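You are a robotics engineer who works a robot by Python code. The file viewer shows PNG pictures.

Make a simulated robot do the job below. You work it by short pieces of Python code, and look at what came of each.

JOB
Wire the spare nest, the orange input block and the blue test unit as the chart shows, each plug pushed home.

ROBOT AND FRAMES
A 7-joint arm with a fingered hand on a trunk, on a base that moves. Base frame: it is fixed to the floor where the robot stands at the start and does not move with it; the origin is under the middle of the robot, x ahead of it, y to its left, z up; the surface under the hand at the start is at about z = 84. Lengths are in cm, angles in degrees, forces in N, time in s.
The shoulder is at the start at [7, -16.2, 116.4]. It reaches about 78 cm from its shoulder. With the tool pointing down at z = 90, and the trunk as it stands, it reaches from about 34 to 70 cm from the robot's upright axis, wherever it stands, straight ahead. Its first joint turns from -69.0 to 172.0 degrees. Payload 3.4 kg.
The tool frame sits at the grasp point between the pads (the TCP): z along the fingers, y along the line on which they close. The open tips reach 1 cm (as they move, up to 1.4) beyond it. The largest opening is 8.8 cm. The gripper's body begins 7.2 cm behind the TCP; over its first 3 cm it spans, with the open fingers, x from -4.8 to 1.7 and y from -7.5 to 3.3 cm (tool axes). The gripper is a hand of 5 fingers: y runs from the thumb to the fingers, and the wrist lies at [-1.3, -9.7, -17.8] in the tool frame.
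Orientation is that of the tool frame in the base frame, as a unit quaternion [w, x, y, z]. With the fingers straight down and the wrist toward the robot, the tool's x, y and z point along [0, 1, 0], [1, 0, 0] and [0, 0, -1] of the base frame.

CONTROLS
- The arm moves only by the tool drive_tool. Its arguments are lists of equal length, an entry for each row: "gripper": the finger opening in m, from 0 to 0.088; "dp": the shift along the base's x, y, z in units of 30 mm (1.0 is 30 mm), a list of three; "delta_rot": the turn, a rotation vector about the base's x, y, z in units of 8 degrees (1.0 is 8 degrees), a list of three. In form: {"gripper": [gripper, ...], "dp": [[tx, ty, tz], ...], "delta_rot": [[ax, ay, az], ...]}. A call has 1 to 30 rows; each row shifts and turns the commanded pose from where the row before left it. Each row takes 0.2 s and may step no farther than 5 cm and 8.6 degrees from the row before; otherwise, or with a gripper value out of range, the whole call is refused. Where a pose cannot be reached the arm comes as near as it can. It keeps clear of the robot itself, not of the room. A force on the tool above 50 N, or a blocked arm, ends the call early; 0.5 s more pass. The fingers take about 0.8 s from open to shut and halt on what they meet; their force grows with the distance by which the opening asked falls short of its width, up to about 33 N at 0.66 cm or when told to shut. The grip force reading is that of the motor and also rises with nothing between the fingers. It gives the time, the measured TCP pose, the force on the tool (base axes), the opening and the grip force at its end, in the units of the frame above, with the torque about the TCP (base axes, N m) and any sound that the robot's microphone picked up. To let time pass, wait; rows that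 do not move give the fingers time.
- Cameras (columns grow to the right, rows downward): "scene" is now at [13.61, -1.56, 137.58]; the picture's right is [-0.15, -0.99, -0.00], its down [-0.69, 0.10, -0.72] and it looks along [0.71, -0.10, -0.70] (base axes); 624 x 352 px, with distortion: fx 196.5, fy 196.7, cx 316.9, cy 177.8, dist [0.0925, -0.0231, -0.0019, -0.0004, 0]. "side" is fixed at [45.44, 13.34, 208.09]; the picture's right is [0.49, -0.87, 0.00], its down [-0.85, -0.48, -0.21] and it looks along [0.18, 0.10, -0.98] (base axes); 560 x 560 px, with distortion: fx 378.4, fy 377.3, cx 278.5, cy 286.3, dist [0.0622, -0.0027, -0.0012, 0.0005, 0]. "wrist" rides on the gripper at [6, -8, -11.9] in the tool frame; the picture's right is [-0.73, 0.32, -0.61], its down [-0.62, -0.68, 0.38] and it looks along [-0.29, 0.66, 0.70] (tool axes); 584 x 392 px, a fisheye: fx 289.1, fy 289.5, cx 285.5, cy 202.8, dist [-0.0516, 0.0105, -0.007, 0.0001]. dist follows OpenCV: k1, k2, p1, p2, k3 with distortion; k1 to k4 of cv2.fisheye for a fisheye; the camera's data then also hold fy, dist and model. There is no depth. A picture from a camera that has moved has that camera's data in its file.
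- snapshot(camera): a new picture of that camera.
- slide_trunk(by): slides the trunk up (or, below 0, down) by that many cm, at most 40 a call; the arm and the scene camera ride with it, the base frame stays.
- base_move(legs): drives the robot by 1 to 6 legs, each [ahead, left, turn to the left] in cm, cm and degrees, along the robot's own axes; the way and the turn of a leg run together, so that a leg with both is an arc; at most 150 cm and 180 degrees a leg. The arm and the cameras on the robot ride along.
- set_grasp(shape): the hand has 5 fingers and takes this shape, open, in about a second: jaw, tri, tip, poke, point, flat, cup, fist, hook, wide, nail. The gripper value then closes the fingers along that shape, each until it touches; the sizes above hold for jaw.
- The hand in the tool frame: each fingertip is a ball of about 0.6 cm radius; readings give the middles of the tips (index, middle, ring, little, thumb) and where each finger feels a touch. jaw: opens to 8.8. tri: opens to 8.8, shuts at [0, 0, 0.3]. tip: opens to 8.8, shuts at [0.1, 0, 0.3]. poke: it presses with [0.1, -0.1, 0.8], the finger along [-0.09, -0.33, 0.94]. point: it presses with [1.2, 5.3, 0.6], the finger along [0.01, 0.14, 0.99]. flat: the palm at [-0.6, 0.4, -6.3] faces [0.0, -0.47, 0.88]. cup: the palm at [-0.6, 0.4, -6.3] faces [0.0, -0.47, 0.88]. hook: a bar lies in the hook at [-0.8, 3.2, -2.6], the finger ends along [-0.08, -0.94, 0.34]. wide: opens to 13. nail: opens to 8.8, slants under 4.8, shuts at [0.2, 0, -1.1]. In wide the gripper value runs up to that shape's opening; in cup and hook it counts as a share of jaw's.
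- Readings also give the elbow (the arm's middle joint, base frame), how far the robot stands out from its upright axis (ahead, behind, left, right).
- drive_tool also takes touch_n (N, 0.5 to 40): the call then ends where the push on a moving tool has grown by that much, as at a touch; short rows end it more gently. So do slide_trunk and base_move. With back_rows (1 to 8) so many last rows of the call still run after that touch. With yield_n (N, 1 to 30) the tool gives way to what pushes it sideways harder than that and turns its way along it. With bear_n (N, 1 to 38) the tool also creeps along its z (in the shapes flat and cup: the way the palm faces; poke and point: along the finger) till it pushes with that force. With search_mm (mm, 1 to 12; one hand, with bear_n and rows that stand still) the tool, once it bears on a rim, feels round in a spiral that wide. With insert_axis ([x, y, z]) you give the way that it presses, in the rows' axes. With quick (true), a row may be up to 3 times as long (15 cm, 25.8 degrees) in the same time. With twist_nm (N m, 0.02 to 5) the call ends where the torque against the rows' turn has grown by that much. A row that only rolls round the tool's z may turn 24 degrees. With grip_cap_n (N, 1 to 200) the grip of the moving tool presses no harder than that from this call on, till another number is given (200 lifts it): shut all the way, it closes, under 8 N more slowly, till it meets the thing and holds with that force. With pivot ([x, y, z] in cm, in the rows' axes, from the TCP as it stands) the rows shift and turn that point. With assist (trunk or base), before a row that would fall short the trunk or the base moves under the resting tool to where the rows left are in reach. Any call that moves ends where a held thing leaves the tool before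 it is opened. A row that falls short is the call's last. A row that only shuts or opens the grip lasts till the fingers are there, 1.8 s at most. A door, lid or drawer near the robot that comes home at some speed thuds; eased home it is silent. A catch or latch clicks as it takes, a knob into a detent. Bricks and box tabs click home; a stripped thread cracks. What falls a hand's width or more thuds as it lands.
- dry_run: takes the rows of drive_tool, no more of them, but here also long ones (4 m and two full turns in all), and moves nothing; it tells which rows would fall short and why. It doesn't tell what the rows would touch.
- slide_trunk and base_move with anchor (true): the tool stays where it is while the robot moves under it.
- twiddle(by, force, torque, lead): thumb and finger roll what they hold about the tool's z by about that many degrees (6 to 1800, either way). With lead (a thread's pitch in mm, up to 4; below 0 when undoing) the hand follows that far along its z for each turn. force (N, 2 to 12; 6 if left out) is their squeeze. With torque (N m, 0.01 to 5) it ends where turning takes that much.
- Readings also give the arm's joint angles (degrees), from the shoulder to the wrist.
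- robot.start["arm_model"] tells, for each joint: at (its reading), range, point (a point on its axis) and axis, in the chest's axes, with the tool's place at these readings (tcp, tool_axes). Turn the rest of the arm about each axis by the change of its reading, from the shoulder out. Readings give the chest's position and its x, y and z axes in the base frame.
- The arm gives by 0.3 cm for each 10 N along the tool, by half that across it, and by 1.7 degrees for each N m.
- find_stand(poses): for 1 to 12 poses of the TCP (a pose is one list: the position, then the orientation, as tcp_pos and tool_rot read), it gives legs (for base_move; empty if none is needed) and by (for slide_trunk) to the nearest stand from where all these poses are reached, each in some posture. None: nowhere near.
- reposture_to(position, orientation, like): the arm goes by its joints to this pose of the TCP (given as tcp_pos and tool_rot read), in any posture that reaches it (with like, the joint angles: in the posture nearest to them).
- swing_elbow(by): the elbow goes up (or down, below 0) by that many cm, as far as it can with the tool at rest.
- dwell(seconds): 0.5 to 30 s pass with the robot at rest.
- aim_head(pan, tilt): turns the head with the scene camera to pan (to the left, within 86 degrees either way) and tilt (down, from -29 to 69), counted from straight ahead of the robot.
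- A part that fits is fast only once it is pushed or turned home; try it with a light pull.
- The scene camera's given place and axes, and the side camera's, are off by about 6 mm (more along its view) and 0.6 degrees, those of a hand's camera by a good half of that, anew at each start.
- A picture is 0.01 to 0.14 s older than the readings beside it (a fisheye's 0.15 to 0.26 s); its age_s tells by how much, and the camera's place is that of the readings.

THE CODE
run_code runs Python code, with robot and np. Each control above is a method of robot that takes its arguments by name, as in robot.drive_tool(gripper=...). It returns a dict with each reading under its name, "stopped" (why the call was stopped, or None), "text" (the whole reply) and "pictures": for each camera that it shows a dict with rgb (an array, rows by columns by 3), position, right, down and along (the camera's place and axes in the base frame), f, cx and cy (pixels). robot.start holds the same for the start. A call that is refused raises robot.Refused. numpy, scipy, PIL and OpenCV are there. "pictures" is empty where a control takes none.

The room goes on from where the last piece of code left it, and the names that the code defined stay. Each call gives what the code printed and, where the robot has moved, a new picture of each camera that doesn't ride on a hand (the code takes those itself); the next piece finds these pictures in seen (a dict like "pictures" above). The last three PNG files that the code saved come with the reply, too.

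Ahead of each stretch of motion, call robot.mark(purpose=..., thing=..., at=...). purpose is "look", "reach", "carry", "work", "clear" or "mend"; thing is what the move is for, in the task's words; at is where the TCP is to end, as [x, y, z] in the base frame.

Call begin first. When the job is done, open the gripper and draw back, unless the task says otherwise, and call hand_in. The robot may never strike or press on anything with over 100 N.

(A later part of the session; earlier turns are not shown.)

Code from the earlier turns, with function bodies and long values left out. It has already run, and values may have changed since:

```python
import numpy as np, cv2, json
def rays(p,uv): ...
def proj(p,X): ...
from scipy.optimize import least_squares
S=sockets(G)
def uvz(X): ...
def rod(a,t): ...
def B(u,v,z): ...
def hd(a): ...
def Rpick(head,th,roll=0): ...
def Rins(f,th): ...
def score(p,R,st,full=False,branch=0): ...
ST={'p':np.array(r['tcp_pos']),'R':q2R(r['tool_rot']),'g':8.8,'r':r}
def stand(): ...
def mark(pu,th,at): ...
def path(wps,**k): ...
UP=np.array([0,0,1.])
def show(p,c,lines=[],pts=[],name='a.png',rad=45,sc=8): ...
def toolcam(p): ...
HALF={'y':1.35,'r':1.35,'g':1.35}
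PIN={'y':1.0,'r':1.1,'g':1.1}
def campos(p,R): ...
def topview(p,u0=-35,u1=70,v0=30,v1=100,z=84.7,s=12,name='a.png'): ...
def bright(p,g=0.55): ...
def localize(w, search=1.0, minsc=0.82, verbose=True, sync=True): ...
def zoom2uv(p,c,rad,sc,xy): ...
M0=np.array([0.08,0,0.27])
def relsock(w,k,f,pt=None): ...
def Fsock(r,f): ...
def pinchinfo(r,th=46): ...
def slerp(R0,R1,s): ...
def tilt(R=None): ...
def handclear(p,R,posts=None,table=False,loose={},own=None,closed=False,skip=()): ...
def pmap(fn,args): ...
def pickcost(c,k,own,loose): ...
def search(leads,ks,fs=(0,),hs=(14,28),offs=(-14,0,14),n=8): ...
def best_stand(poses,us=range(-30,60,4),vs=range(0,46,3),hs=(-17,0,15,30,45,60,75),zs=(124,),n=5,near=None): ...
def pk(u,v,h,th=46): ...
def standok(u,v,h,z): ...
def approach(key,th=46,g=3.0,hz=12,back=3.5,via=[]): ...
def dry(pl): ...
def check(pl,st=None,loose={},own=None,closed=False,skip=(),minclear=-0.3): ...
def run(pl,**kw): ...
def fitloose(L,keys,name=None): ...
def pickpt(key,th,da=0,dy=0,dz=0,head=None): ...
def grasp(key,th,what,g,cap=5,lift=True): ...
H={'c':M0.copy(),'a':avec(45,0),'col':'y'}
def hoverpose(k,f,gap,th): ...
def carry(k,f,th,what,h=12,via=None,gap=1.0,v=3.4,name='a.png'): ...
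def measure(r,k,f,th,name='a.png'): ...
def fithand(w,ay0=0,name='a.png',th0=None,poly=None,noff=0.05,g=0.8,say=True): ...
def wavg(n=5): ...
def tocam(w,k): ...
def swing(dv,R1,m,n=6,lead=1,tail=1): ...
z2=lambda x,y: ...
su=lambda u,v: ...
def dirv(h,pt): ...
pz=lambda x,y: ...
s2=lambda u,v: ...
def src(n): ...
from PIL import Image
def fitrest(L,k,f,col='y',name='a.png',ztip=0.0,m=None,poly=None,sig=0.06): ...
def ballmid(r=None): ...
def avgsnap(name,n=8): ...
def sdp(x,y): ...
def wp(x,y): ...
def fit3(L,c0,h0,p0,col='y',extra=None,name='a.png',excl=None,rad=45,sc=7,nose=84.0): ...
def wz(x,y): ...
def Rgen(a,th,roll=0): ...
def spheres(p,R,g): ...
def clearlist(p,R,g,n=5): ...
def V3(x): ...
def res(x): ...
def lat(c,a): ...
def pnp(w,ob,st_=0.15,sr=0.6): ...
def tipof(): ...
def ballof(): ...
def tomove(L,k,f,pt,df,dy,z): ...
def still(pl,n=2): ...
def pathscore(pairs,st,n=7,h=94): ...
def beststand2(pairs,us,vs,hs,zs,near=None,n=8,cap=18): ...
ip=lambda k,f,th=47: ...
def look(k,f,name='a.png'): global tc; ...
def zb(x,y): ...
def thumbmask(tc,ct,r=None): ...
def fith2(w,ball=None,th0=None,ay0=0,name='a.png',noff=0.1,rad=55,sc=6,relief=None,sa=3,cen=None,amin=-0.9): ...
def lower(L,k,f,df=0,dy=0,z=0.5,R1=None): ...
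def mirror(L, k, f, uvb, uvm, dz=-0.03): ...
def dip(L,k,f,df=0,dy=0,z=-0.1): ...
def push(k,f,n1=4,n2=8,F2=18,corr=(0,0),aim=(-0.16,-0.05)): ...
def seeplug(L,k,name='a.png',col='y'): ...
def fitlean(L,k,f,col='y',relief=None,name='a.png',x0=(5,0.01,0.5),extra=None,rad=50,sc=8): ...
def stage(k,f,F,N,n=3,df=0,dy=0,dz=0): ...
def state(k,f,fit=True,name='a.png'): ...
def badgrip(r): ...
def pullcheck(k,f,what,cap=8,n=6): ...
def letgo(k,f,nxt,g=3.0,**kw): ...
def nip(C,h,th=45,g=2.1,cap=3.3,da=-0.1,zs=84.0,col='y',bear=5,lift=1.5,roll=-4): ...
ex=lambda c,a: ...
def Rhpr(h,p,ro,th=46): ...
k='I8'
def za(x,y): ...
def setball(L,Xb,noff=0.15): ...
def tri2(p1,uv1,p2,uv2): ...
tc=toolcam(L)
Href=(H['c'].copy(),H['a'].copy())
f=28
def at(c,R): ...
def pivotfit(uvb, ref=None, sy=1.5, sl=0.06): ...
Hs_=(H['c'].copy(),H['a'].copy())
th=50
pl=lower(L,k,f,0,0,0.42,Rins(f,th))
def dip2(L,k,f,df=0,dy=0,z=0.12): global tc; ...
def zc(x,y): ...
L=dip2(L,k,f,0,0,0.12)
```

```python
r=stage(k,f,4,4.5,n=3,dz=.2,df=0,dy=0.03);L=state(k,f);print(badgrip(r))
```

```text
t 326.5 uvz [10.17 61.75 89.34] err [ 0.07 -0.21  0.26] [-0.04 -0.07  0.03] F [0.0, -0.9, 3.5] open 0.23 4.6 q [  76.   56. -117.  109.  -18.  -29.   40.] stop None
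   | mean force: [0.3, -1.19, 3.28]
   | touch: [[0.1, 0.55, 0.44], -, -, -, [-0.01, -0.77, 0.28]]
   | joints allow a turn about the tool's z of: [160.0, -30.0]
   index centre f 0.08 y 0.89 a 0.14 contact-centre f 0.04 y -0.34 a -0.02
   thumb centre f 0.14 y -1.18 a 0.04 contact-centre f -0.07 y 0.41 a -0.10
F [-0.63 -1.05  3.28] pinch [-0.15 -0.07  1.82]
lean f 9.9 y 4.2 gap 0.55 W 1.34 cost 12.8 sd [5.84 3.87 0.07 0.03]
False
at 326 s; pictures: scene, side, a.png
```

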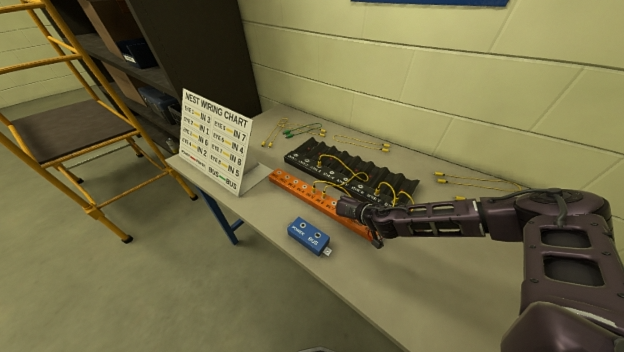

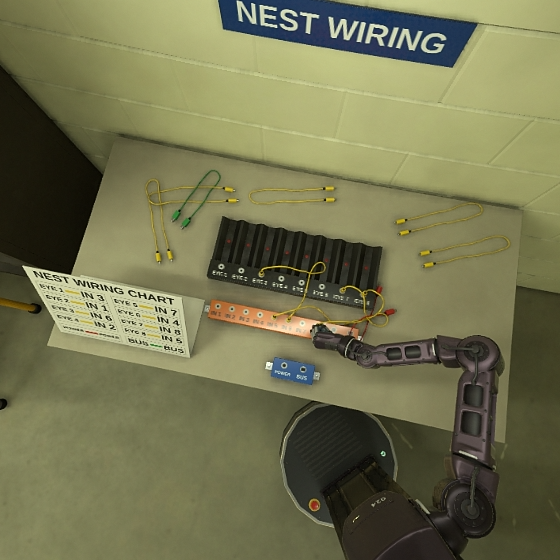

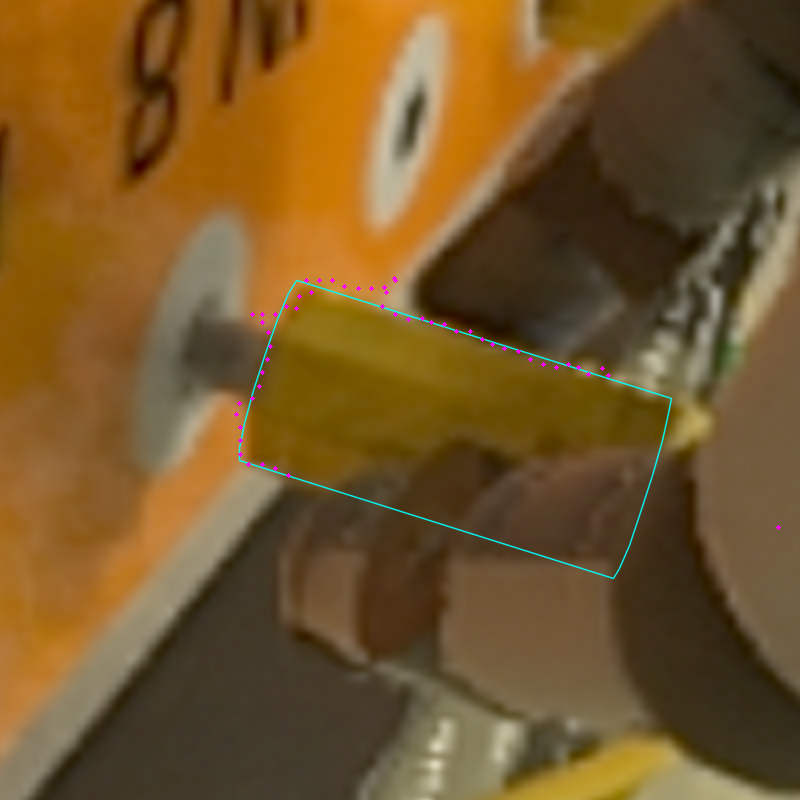

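```python
def seat(k,f,stages=((9,7,3,.15),(13,10,3,.2),(19,15,6,.25)),tgt=(-0.06,-0.03),name='a.png'):
    L=localize(wavg(2),minsc=0.75,verbose=False)
    for F,N,n,dz in stages:
        d=relsock(L,k,f,ballmid());df,dy=np.clip((np.array(tgt)-d[:2])*0.7,-0.12,0.12)
        r=stage(k,f,F,N,n=n,df=df,dy=dy,dz=dz);L=state(k,f,name=name)
        if 'snap' in r['text'] or 'click' in r['text']: print('SNAP');return True,L
        if badgrip(r) or r['stopped']: print('bad grip or stop');return False,L
    return False,L
ok,L=seat(k,f)
```

```text
t 327.2 uvz [10.04 61.73 89.07] err [ 0.01 -0.15  0.11] [ 0.07 -0.1   0.02] F [0.0, -0.9, 6.2] open 0.34 7.4 q [  75.   56. -117.  109.  -19.  -29.   40.] stop None
   | mean force: [0.22, -1.27, 5.25]
   | touch: [[0.11, 0.67, 0.37], -, -, -, [-0.04, -0.89, 0.25]]
   | joints allow a turn about the tool's z of: [160.0, -30.0]
   index centre f 0.08 y 0.89 a 0.14 contact-centre f -0.02 y -0.22 a -0.06
   thumb centre f 0.07 y -1.10 a -0.02 contact-centre f -0.01 y 0.21 a -0.08
F [-0.75 -1.05  5.25] pinch [-0.17 -0.03  1.68]
lean f 13.7 y 8.9 gap 0.38 W 1.33 cost 15.0 sd [3.16 2.19 0.03 0.03]
t 328.2 uvz [10.01 61.85 88.79] err [ 0.07 -0.09  0.05] [ 0.13 -0.01 -0.05] F [0.1, -0.7, 10.7] open 0.38 10.3 q [  74.   56. -116.  108.  -20.  -29.   41.] stop None
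   | mean force: [0.1, -0.98, 9.83]
   | touch: [[-0.02, 0.6, 0.38], -, -, -, [-0.09, -0.65, 0.25]]
   | joints allow a turn about the tool's z of: [160.0, -40.0]
   index centre f 0.08 y 0.89 a 0.14 contact-centre f 0.07 y -0.29 a -0.15
   thumb centre f 0.17 y -1.05 a -0.12 contact-centre f -0.07 y 0.40 a -0.02
F [-0.62 -0.76  9.83] pinch [0.   0.02 1.46]
lean f 13.3 y 8.2 gap 0.29 W 1.32 cost 15.6 sd [2.38 1.68 0.02 0.03]
t 329.6 uvz [10.02 61.7  88.29] err [-0.08 -0.14 -0.13] [ 0.37 -0.13 -0.02] F [1.1, -2.5, 16.1] open 0.32 14.9 q [  72.   56. -115.  107.  -21.  -29.   42.] stop None
   | mean force: [0.67, -1.09, 13.56]
   | touch: [[-0.11, 0.58, 0.44], -, -, -, [-0.12, -0.71, 0.28]]
   | joints allow a turn about the tool's z of: [170.0, -40.0]
   | heard: snap
   index centre f 0.08 y 0.89 a 0.14 contact-centre f 0.18 y -0.31 a -0.18
   thumb centre f 0.18 y -1.07 a -0.26 contact-centre f -0.04 y 0.36 a 0.11
F [-0.3  -1.24 13.56] pinch [-0.23 -0.02  0.99]
lean f 0.0 y 4.0 gap 0.05 W 1.35 cost 25.2 sd [8.08 5.38 0.1  0.03]
SNAP
at 330 s; pictures: scene, side, a.png
```

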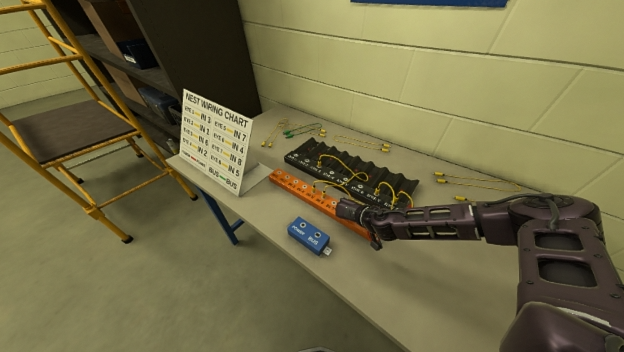

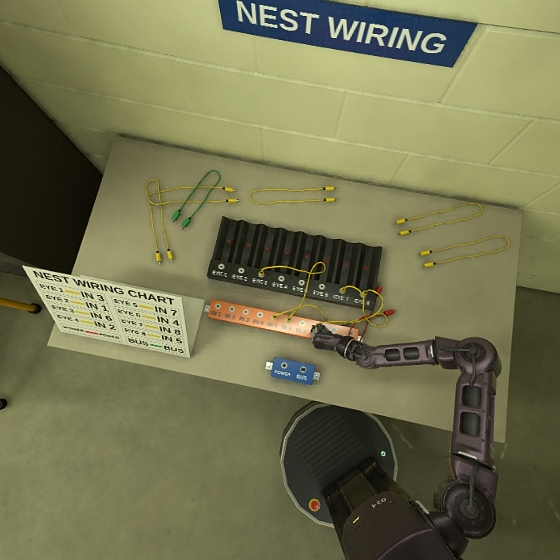

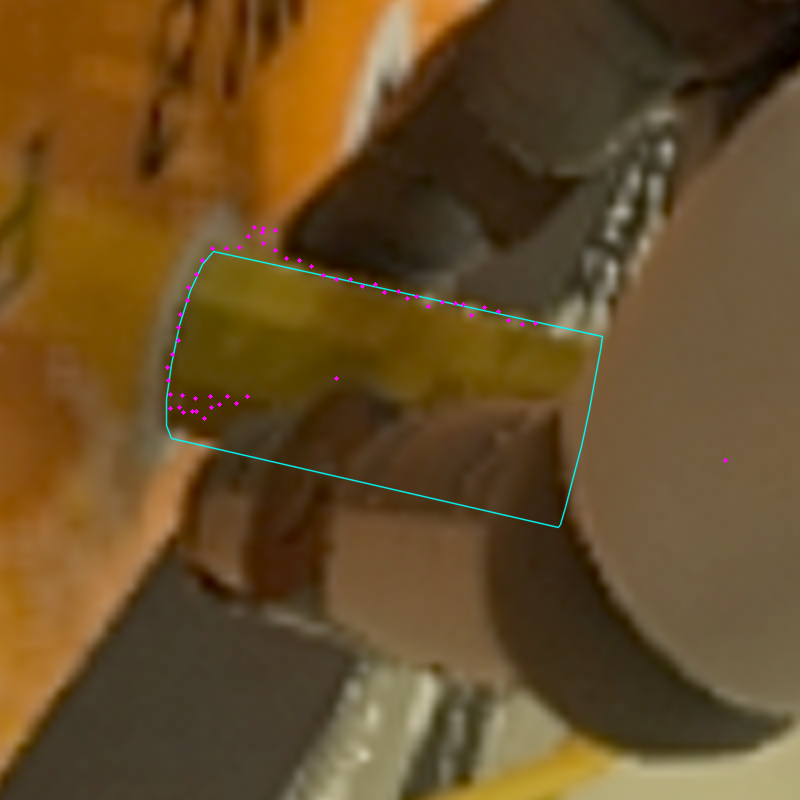

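```python
L=pullcheck(k,f,'IN8')
sd=avgsnap('side',6);topview(sd,-5,50,45,95,86,18,'b.png')
sc_=avgsnap('scene',6);show(bright(sc_,0.8),B(26,68,86),name='a.png',rad=50,sc=9)
Image.fromarray(cv2.resize(bright(L,0.7)['rgb'],None,fx=2,fy=2,interpolation=cv2.INTER_CUBIC)).save('c.png')
```

```text
t 331.0 uvz [10.07 61.94 89.15] err [0.32 0.01 0.3 ] [-0.73  0.56  0.04] F [1.3, -1.7, -4.3] open 0.32 8.1 q [  75.   56. -116.  109.  -18.  -29.   39.] stop None
   | mean force: [1.36, -0.96, -3.63]
   | touch: [[0.11, 0.59, 0.29], -, -, -, [0.54, -0.81, 0.3]]
   | joints allow a turn about the tool's z of: [160.0, -30.0]
   index centre f 0.12 y 0.61 a 0.12 contact-centre f -0.12 y -0.02 a -0.09
   thumb centre f -0.30 y -1.05 a 0.42 contact-centre f 0.03 y 0.24 a -0.05
pull F [1.3, -1.7, -4.3] pinch [-0.16 -0.18  1.49]
at 331 s; pictures: scene, side, b.png, a.png, c.png
```

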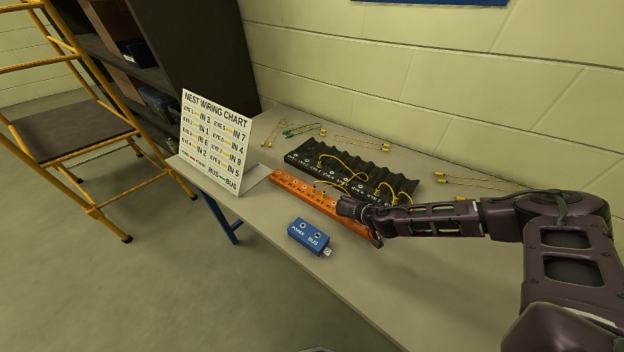

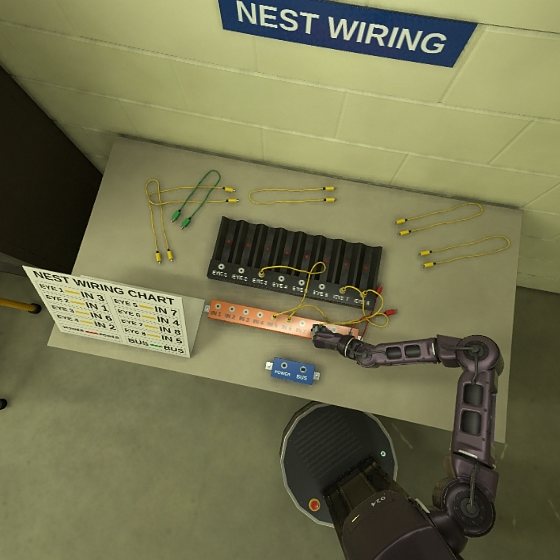

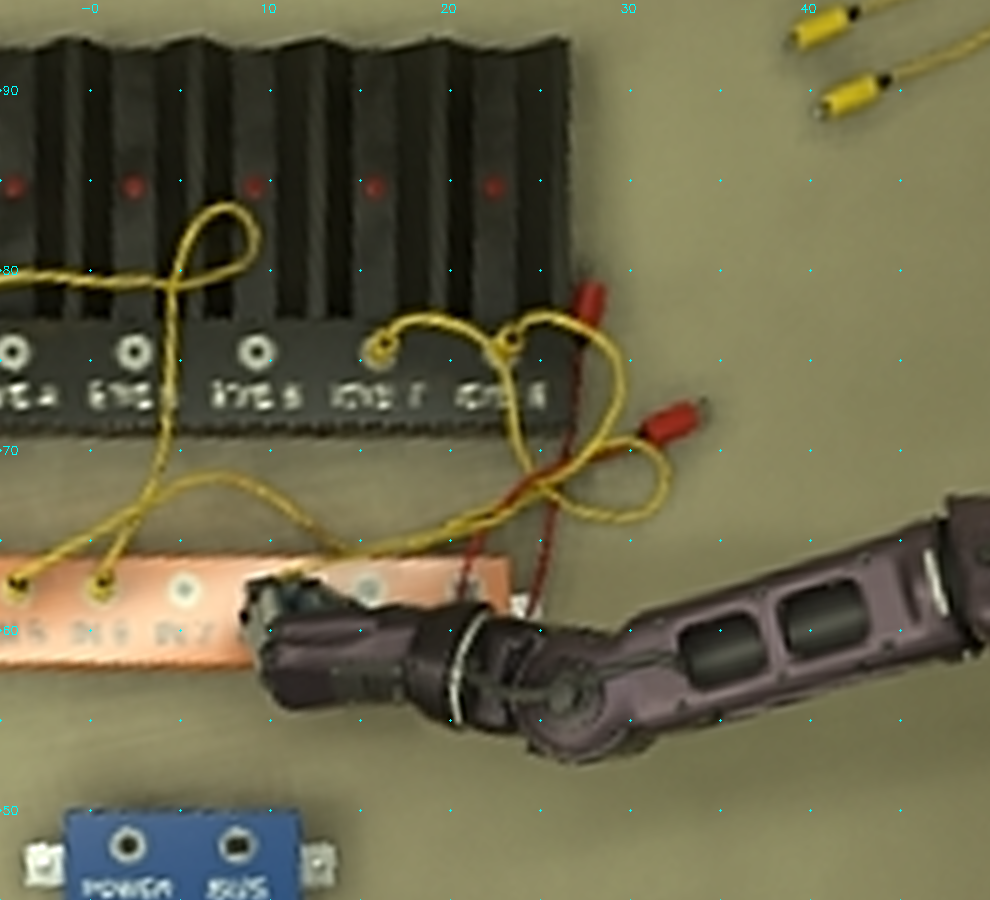

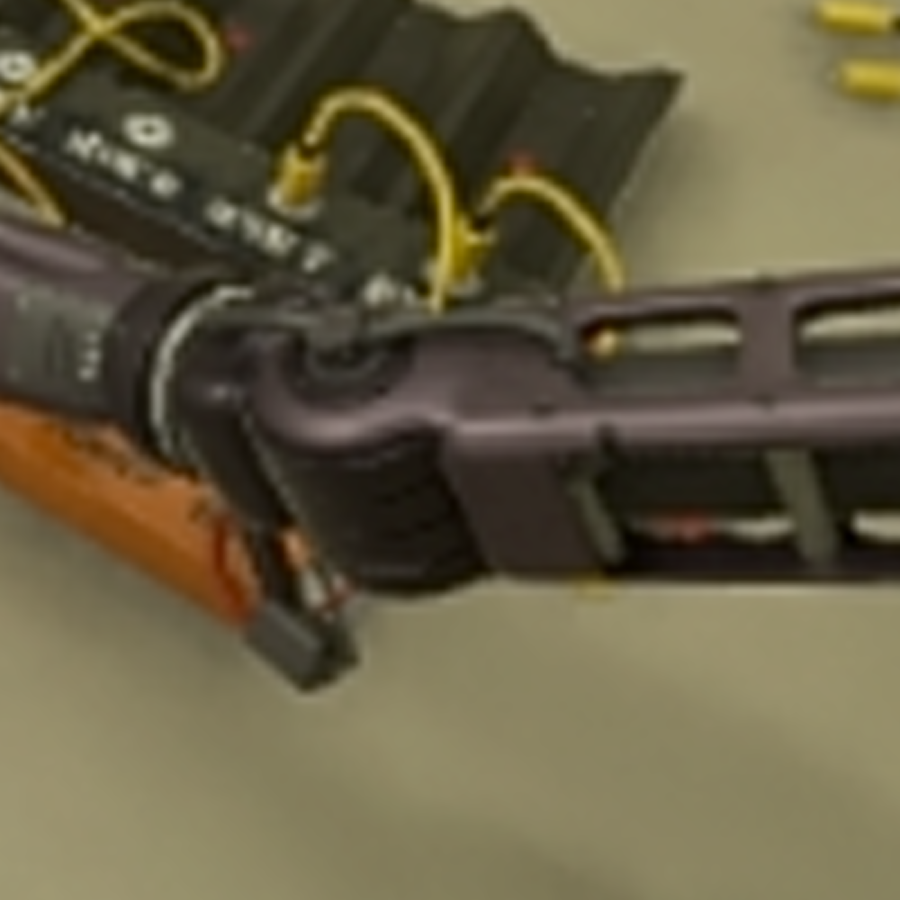

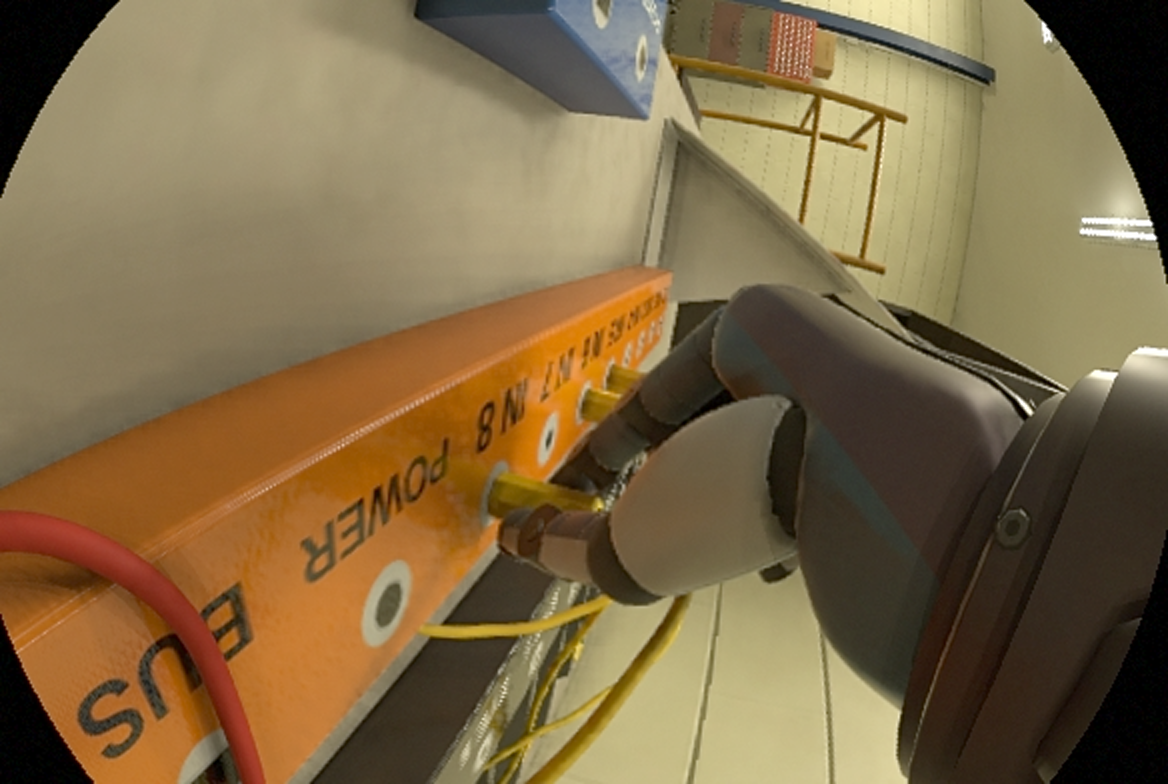

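```python
st=stand()
A=B(22.5,56.5,85.5)
for h in (60,90,110,130):
    for t_ in (60,75,90):
        R=Rpick(h,t_);print(h,t_,[round(score(p,R,st),1) for p in (A+[0,0,4],A,B(38,53,86),B(52,50,86))],handclear(A,R),campos(A,R))
```

```text
60 60 [np.float64(-12.4), np.float64(-8.4), np.float64(6.9), np.float64(7.0)] (-0.5, 'itip/0') [18.88 48.5  99.7 ]
60 75 [np.float64(-5.8), np.float64(-5.0), np.float64(-6.3), np.float64(7.6)] (-0.4, 'itip/0') [15.68 50.35 99.44]
60 90 [np.float64(-2.8), np.float64(-2.8), np.float64(-12.2), np.float64(-2.7)] (-0.4, 'itip/0') [12.63 52.11 98.24]
90 60 [np.float64(9.3), np.float64(15.5), np.float64(13.5), np.float64(12.0)] (-1.1, 'itip/0') [23.37 47.76 99.7 ]
90 75 [np.float64(1.7), np.float64(2.9), np.float64(8.1), np.float64(12.3)] (-1.1, 'itip/0') [19.66 47.76 99.44]
90 90 [np.float64(-2.3), np.float64(-1.4), np.float64(-5.6), np.float64(8.7)] (-1.2, 'itip/0') [16.15 47.76 98.24]
110 60 [np.float64(18.8), np.float64(24.2), np.float64(19.2), np.float64(14.4)] (-1.0, 'idip/0') [26.31 48.59 99.7 ]
110 75 [np.float64(14.5), np.float64(19.6), np.float64(12.8), np.float64(15.4)] (-1.0, 'itip/0') [22.82 47.32 99.44]
110 90 [np.float64(4.0), np.float64(5.6), np.float64(7.7), np.float64(13.4)] (-1.0, 'itip/0') [19.52 46.12 98.24]
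130 60 [np.float64(24.4), np.float64(24.2), np.float64(21.1), np.float64(10.5)] (-1.0, 'idip/0') [28.78 50.37 99.7 ]
130 75 [np.float64(20.5), np.float64(24.2), np.float64(19.1), np.float64(13.6)] (-1.0, 'idip/0') [25.94 47.98 99.44]
130 90 [np.float64(15.3), np.float64(19.9), np.float64(11.4), np.float64(15.3)] (-1.0, 'idip/0') [23.25 45.73 98.24]
at 331 s; pictures: none, as the robot has not moved
```

```python
Rr=Rpick(120,58);pr=B(26.5,55.5,90.5)
mark('clear','yellow plug in IN8',ST['p']-hd(f)*2.5+[0,0,2])
pl=still(letgo(k,f,[(B(17,56,94),slerp(ST['R'],Rr,0.5),3.0),(pr,Rr,3.0)]))
check(pl,skip=('I8',));run(pl[:5]);mark('mend','red lead caught under the yellow cords',pr);run(pl[5:])
L=localize(wavg(3));Image.fromarray(cv2.resize(bright(L,0.7)['rgb'],None,fx=2,fy=2,interpolation=cv2.INTER_CUBIC)).save('c.png')
sd=avgsnap('side',6);topview(sd,-5,50,45,95,86,18,'b.png')
sc_=avgsnap('scene',6);show(bright(sc_,0.8),B(26,64,86),name='a.png',rad=50,sc=9);
```

```text
n 24 min score 16.3 clear (1.0, 'itip/0') at row 0
t 332.5 uvz [11.73 59.3  91.73] err [0.01 0.03 0.5 ] [-0.12 -0.16  0.14] F [-0.5, 0.3, -0.5] open 2.93 0.0 q [  78.   61. -117.  119.  -11.  -35.   39.] stop None
   | joints allow a turn about the tool's z of: [150.0, -40.0]
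t 336.6 uvz [26.6  55.44 90.81] err [-0.03 -0.11  0.31] [ 0.2  -0.07  0.23] F [-0.3, 0.1, 0.5] open 2.9 0.0 q [ 53.  89. -99. 129.  -5. -26. 126.] stop None
   | mean force: [-0.4, -0.23, 0.17]
   | joints allow a turn about the tool's z of: [110.0, -10.0]
rings ['E6', 'I7', 'IP', 'TP', 'TB'] shift uvz [-0.12 -0.02  0.02] rot [ 0.02  0.04 -0.02] rms px 0.06
at 337 s; pictures: scene, side, c.png, b.png, a.png
```

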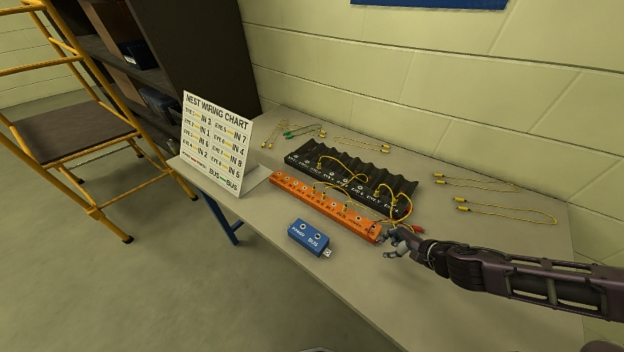

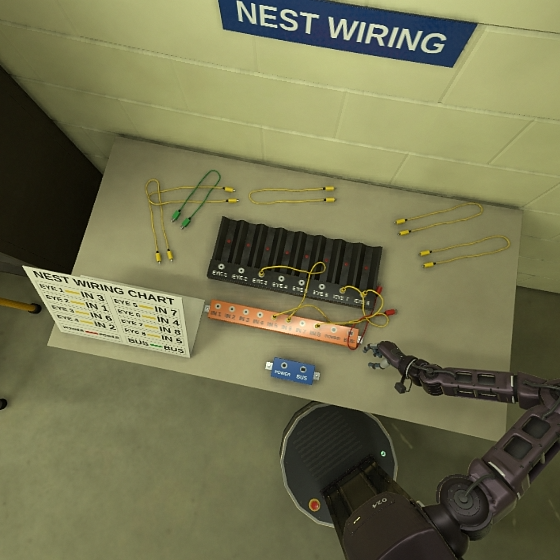

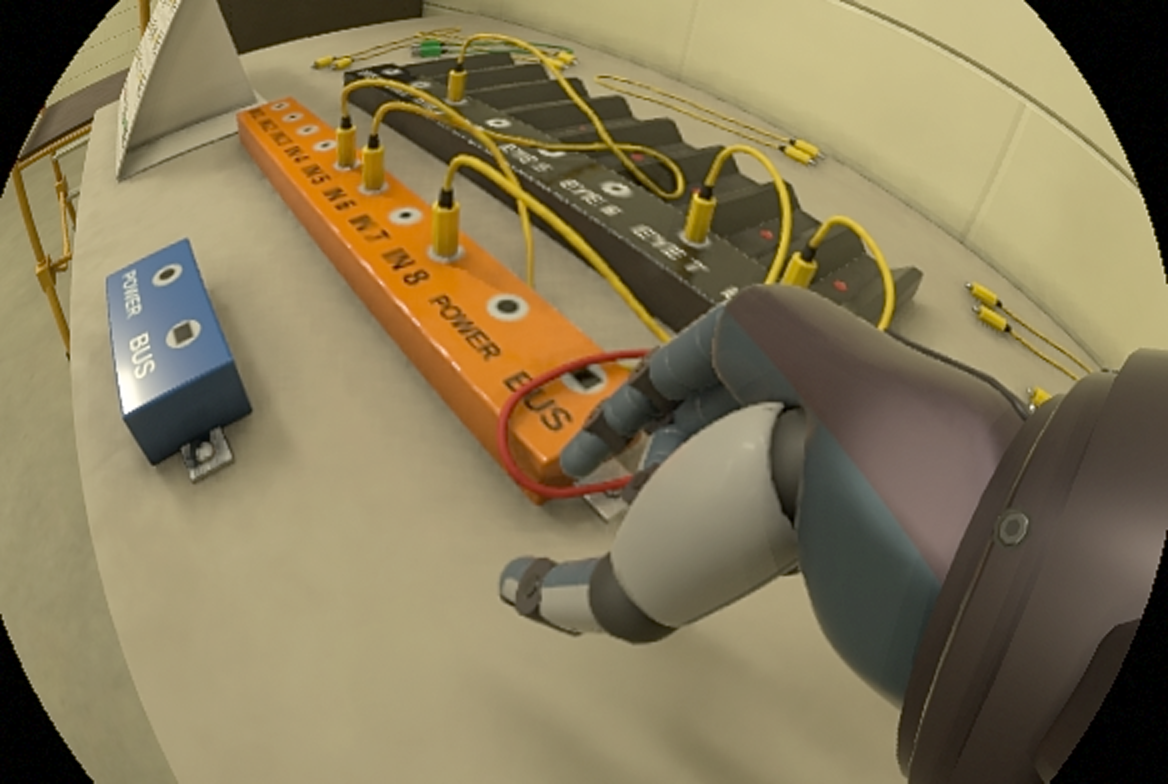

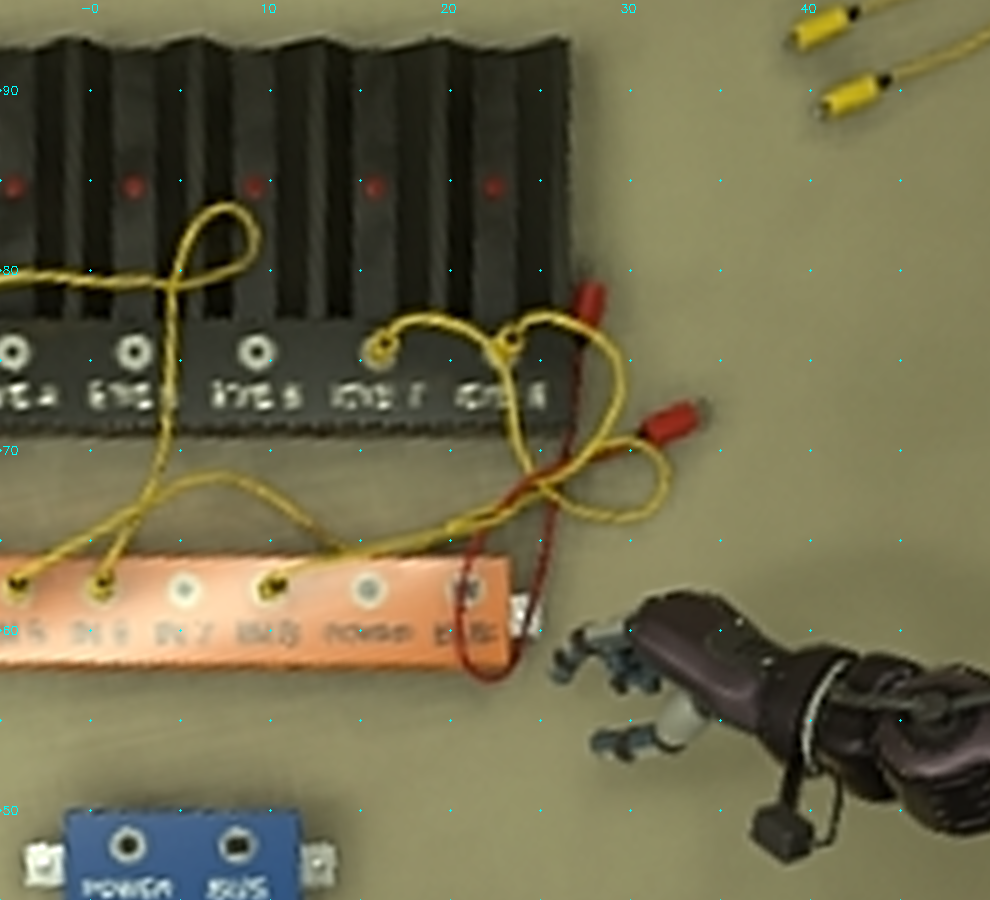

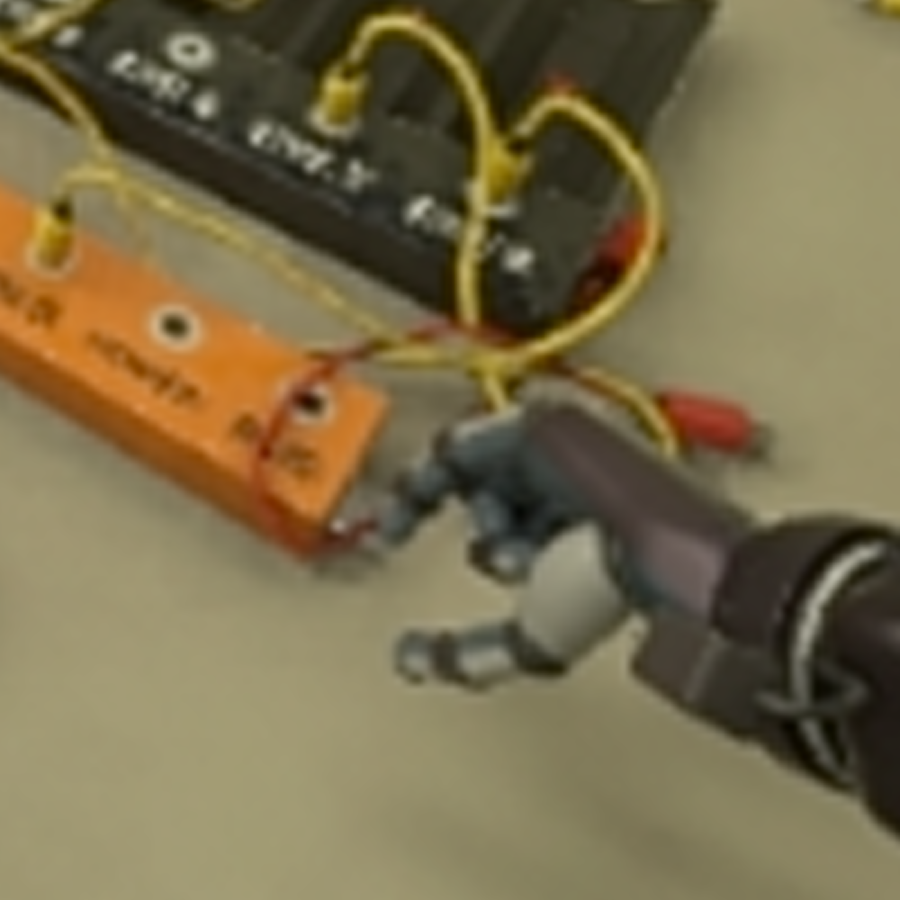

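```python
def tvpt(x,y,u0=-5,v1=95,s=18,z=86): return proj(sd,B(u0+x/s,v1-y/s,z))[0]
def curve3(L,wpts,p2,pts2):
    pts2=np.array(pts2,float);t=np.linspace(0,len(pts2)-1,200);P=np.c_[np.interp(t,range(len(pts2)),pts2[:,0]),np.interp(t,range(len(pts2)),pts2[:,1])];out=[]
    for w in wpts:
        d=rays(L,w)[0];ts=np.linspace(8,35,500);X=L['position']+ts[:,None]*d;U=proj(p2,X);D=np.linalg.norm(U[:,None]-P[None],axis=2).min(1)
        i=[j for j in range(1,499) if D[j]<D[j-1] and D[j]<=D[j+1] and D[j]<0.7 and X[j,2]>83.9];out.append([uvz(X[j]).round(1) for j in i])
    return out
sp=[tvpt(*q) for q in [(520,485),(490,520),(470,560),(461,610),(462,650),(473,674),(492,680),(512,668),(530,625),(545,560),(555,510)]]
for o in curve3(L,[wp(*q) for q in [(645,353),(600,358),(550,374),(515,398),(503,430),(510,465),(535,488),(560,492),(600,487),(625,483)]],sd,sp): print(o)
for h in (130,140,150,160,170):
    for t_ in (60,75,90):
        R=Rpick(h,t_);A=B(20.7,60,87.9);print(h,t_,[round(float(score(p,R,st)),1) for p in (A+[0,0,3],A,B(38,53,88),B(50,50,87))],handclear(A,R),campos(A,R))
```

```text
[array([23.8, 61.3, 91.2]), array([21.5, 64.9, 87.5])]
[array([23.3, 59.6, 91.5]), array([20.7, 62.9, 87.6])]
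[array([22.7, 58.1, 91.1]), array([20.3, 60.5, 87.6])]
[array([22.2, 57.2, 90. ]), array([20.4, 58.7, 87.5])]
[array([21.9, 57. , 88.2]), array([21.8, 57.1, 88.1]), array([21.8, 57.2, 88. ]), array([21. , 57.8, 86.8])]
[array([22.3, 57.2, 86.4]), array([22.2, 57.2, 86.3]), array([22.1, 57.3, 86.1]), array([21.4, 58. , 84.8]), array([21.3, 58. , 84.7])]
[array([23.2, 57.7, 85.6])]
[array([23.8, 58.5, 85.4])]
[array([24.5, 60. , 85.2])]
[array([24.8, 61.1, 84.9])]
130 60 [24.6, 24.4, 20.1, 12.5] (-0.0, 'itip/0') [ 26.98  53.87 102.1 ]
130 75 [24.0, 24.2, 16.2, 13.7] (-0.0, 'itip/0') [ 24.14  51.48 101.84]
130 90 [21.7, 22.8, 8.2, 15.1] (-0.1, 'itip/0') [ 21.45  49.23 100.64]
140 60 [24.6, 24.4, 19.9, 10.3] (-0.0, 'itip/0') [ 27.95  55.05 102.1 ]
140 75 [24.2, 24.4, 19.7, 11.2] (-0.0, 'itip/0') [ 25.57  52.21 101.84]
140 90 [23.2, 23.6, 10.9, 12.6] (-0.1, 'itip/0') [ 23.31  49.52 100.64]
150 60 [24.4, 24.4, 20.5, 7.9] (-0.0, 'itip/0') [ 28.7   56.38 102.1 ]
150 75 [24.2, 24.4, 20.1, 8.9] (-0.0, 'itip/0') [ 26.85  53.18 101.84]
150 90 [23.8, 24.0, 13.8, 12.5] (-0.1, 'itip/0') [ 25.09  50.13 100.64]
160 60 [24.2, 24.3, 19.4, 5.6] (-0.0, 'itip/0') [ 29.21  57.83 102.1 ]
160 75 [24.2, 24.4, 19.6, 7.4] (-0.0, 'itip/0') [ 27.94  54.35 101.84]
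160 90 [24.0, 24.2, 16.8, 10.8] (-0.1, 'itip/0') [ 26.74  51.05 100.64]
170 60 [23.8, 23.8, 20.1, 3.9] (-0.0, 'itip/0') [ 29.46  59.34 102.1 ]
170 75 [24.0, 24.2, 19.8, 6.1] (-0.0, 'itip/0') [ 28.81  55.69 101.84]
170 90 [24.0, 24.2, 19.3, 8.2] (-0.1, 'itip/0') [ 28.2   52.23 100.64]
at 337 s; pictures: none, as the robot has not moved
```

```python
Rr=Rpick(160,72);g=1.9
def tp(u,v,z,R): return B(u,v,z)-R@M0
w1=[(tp(21.5,60.5,90.6,Rr),Rr,g),(tp(20.45,61.2,89.2,Rr),Rr,g),(tp(20.45,61.2,87.8,Rr),Rr,g)]
pl=still(path(w1,blend=0.8));mark('mend','red lead caught under the yellow cords',pl[-1][0]);check(pl);run(pl)
L=localize(wavg(2));tc=toolcam(L);print([uvz(L['t']+L['Rt']@np.array(ST['r']['fingertips'][i])) for i in (0,4)])
show(bright(tc,0.7),M0,name='a.png',rad=110,sc=4);
```

```text
n 12 min score 21.1 clear (0.1, 'itip/0') at row 9
t 339.2 uvz [20.57 61.38 88.29] err [ 0.05 -0.06  0.26] [-0.23 -0.16 -0.01] F [-1.2, -0.7, 1.3] open 1.9 0.0 q [  79.   69. -115.   99.  108.  -18.   -9.] stop None
   | mean force: [0.04, -0.09, 2.25]
   | touch: [-, -, -, -, [-0.48, -1.83, 0.95]]
   | joints allow a turn about the tool's z of: [0.0, 0.0]
rings ['E4', 'I3', 'I7', 'IP', 'TP'] shift uvz [-0.03  0.    0.02] rot [ 0.1   0.17 -0.06] rms px 0.21
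[array([19.06, 61.92, 87.97]), array([22.03, 60.82, 87.97])]
at 339 s; pictures: scene, side, a.png
```

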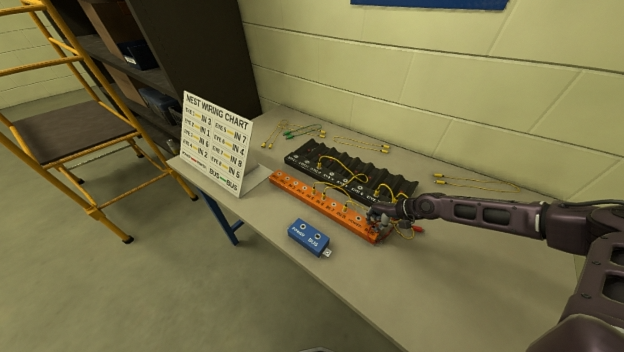

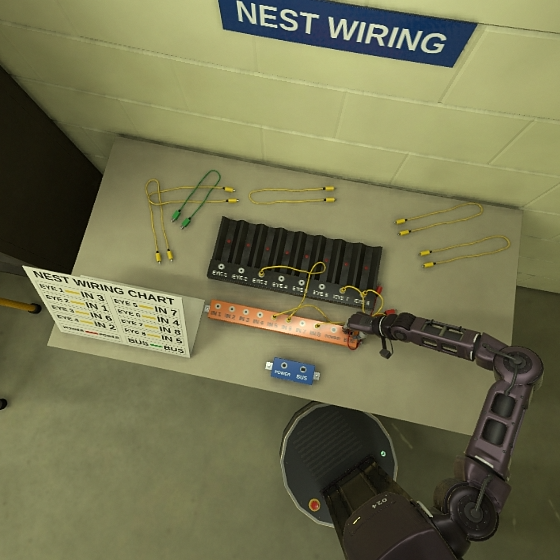

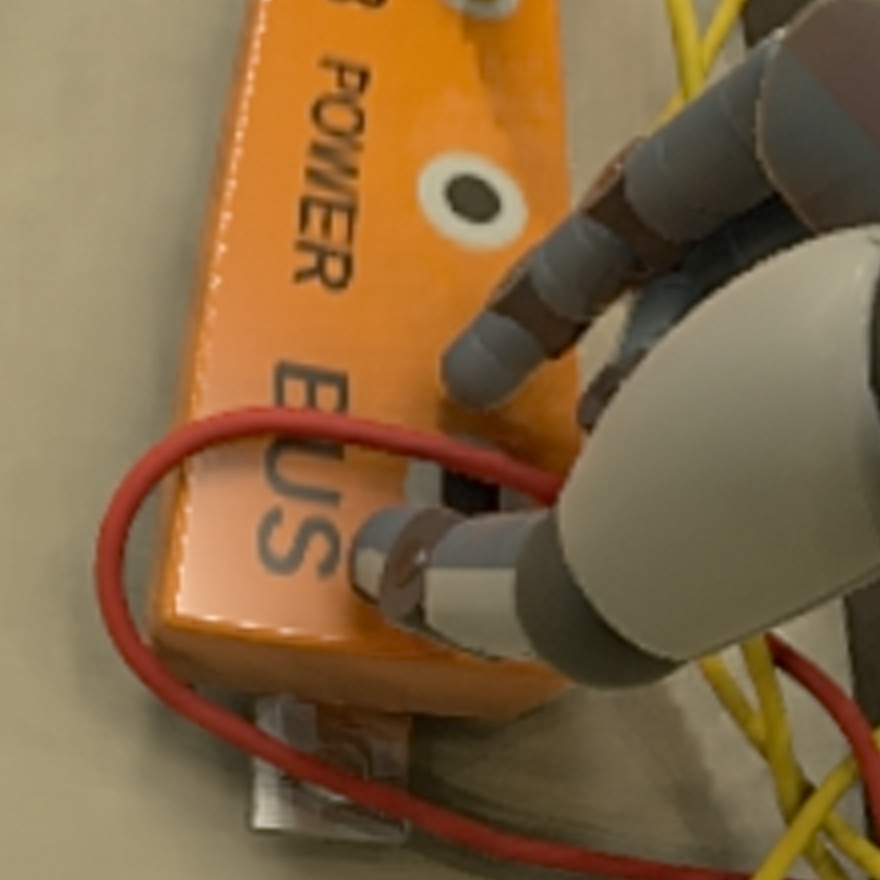

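```python
R2_=Rpick(155,70,6);R3_=Rpick(150,68,0)
w1=[(tp(21.0,61.2,87.9,R2_),R2_,g),(tp(23.0,61.0,87.8,R2_),R2_,g),(tp(25.6,60.6,87.6,R2_),R2_,g),(tp(27.8,60.2,85.2,R3_),R3_,g)]
pl=still(path(w1,blend=0.6,v=1.2));mark('mend','red lead caught under the yellow cords',pl[-1][0]);check(pl);run(pl)
L=localize(wavg(2));tc=toolcam(L);print([uvz(L['t']+L['Rt']@np.array(ST['r']['fingertips'][i])) for i in (0,4)])
show(bright(tc,0.7),M0,name='a.png',rad=110,sc=4);
```

```text
n 10 min score 24.2 clear (-0.3, 'itip/0') at row 4
Traceback (most recent call last):
  File "code219", line 3, in <module>
    pl=still(path(w1,blend=0.6,v=1.2));mark('mend','red lead caught under the yellow cords',pl[-1][0]);check(pl);run(pl)
                                                                                                       ~~~~~^^^^
  File "code83", line 10, in check
    assert dry(pl) and cl[i][0]>minclear,'path not clear'
           ^^^^^^^^^^^^^^^^^^^^^^^^^^^^^
AssertionError: path not clear
at 339 s; pictures: scene, side
```

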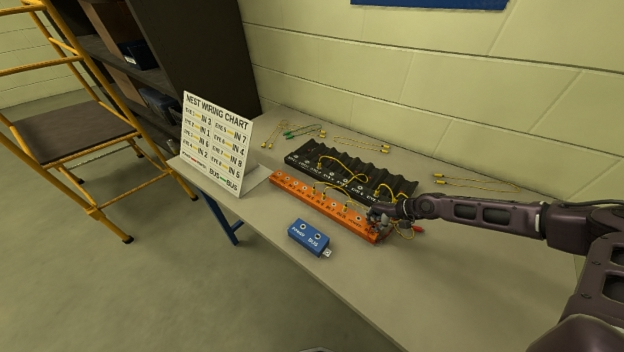

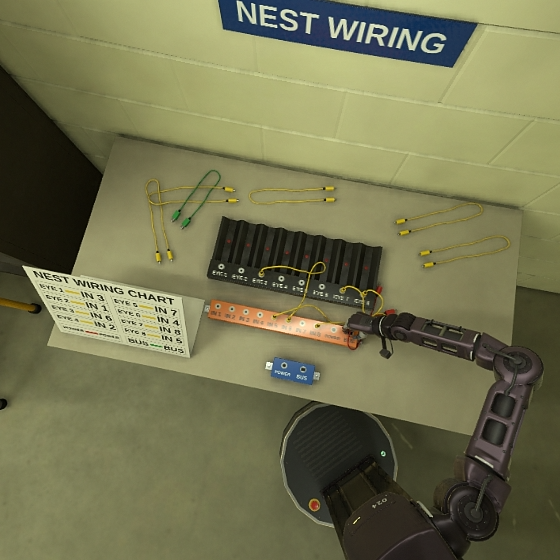

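```python
w1=[(tp(21.0,61.2,87.95,R2_),R2_,g),(tp(23.0,61.0,87.87,R2_),R2_,g),(tp(25.8,60.6,87.75,R2_),R2_,g),(tp(27.9,60.2,85.2,R3_),R3_,g)]
pl=still(path(w1,blend=0.6,v=1.2));mark('mend','red lead caught under the yellow cords',pl[-1][0]);check(pl);run(pl)
L=localize(wavg(2));tc=toolcam(L);print([uvz(L['t']+L['Rt']@np.array(ST['r']['fingertips'][i])) for i in (0,4)])
show(bright(tc,0.7),M0,name='a.png',rad=110,sc=4);
```

```text
n 10 min score 24.2 clear (-0.1, 'itip/0') at row 2
t 341.7 uvz [26.66 59.98 86.94] err [-0.75  1.16  1.52] [ 2.85 -0.54  1.29] F [-8.9, 20.4, 23.2] open 4.68 0.0 q [  67.   81. -110.  104.  127.  -10.  -30.] stop None
   | mean force: [-8.19, 20.36, 23.2]
   | touch: [[0.65, 5.45, 0.27], -, -, -, -]
   | joints allow a turn about the tool's z of: [0.0, 0.0]
rings ['E4', 'E5', 'E6', 'I7', 'IP', 'TP', 'TB'] shift uvz [-0.07  0.07 -0.08] rot [ 0.   -0.   -0.03] rms px 0.25
[array([21.74, 61.69, 87.43]), array([27.95, 59.09, 86.46])]
at 343 s; pictures: scene, side, a.png
```

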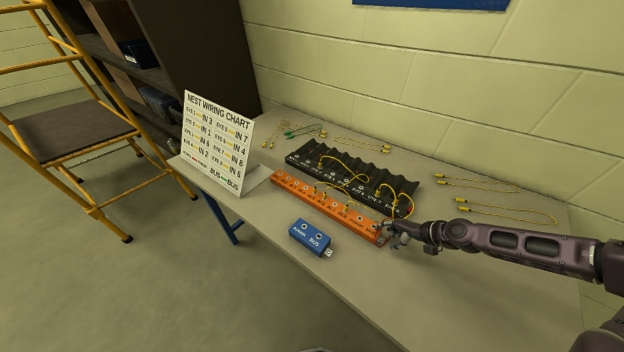

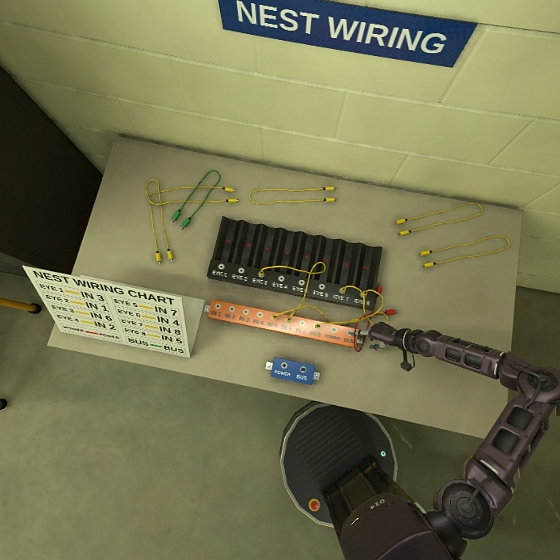

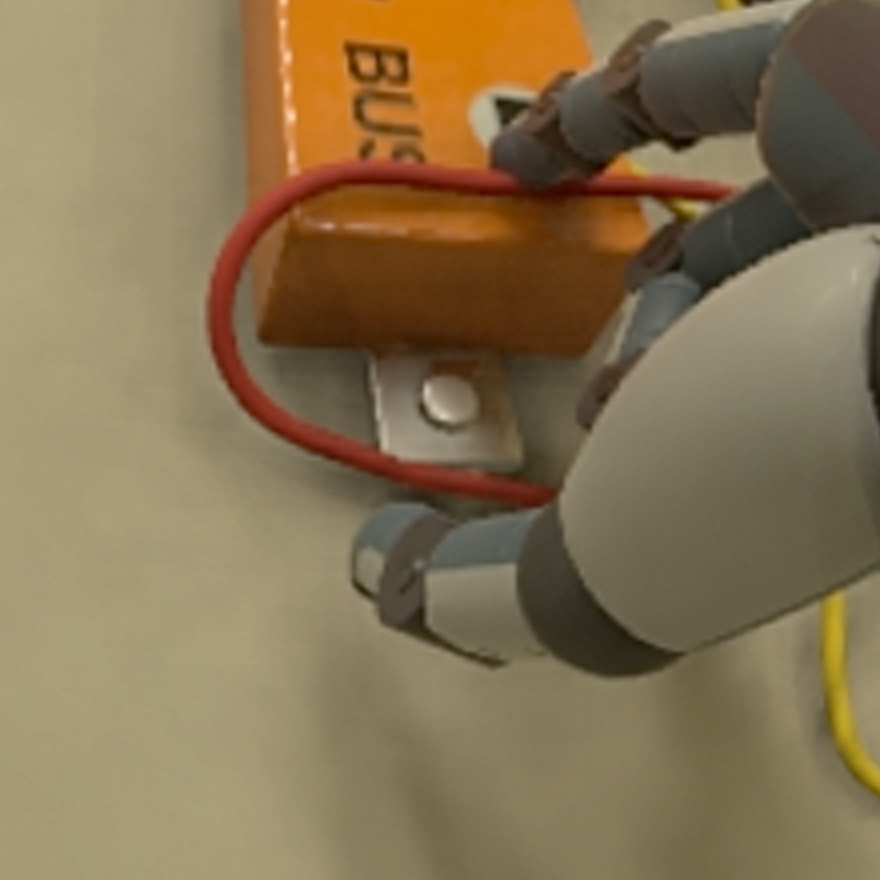

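```python
ST['p'],ST['R']=pl[-1][0].copy(),pl[-1][1].copy()
w1=[(tp(25.6,60.6,87.9,R2_),R2_,g),(tp(23.1,61.0,88.25,R2_),R2_,g)]
pl=still(path(w1,blend=0.6,v=1.5));mark('mend','fingertip stuck on the orange block',pl[-1][0]);dry(pl);run(pl)
L=localize(wavg(2));tc=toolcam(L);print([uvz(L['t']+L['Rt']@np.array(ST['r']['fingertips'][i])) for i in (0,4)])
show(bright(tc,0.7),M0,name='a.png',rad=110,sc=4);print(ST['r']['fingertips'])
```

```text
t 345.5 uvz [23.11 61.05 88.32] err [-0.12  0.   -0.16] [-0.01  0.19  0.15] F [-0.2, -1.6, 1.3] open 1.5 0.0 q [  86.   71. -123.  101.  106.  -21.   -0.] stop None
   | mean force: [-0.09, 2.15, -0.35]
   | touch: [[-0.39, 1.21, 0.93], -, -, -, -]
   | joints allow a turn about the tool's z of: [0.0, 0.0]
rings ['E4', 'E6', 'I7', 'IP', 'TP'] shift uvz [-0.1   0.13 -0.14] rot [-0.1   0.01  0.  ] rms px 0.22
[array([21.97, 61.6 , 87.82]), array([24.49, 60.31, 88.09])]
[[-0.04, 1.18, 0.29], [-0.69, -0.33, -3.84], [-2.12, -0.61, -4.6], [-3.03, -0.76, -5.27], [0.05, -1.66, 0.36]]
at 346 s; pictures: scene, side, a.png
```

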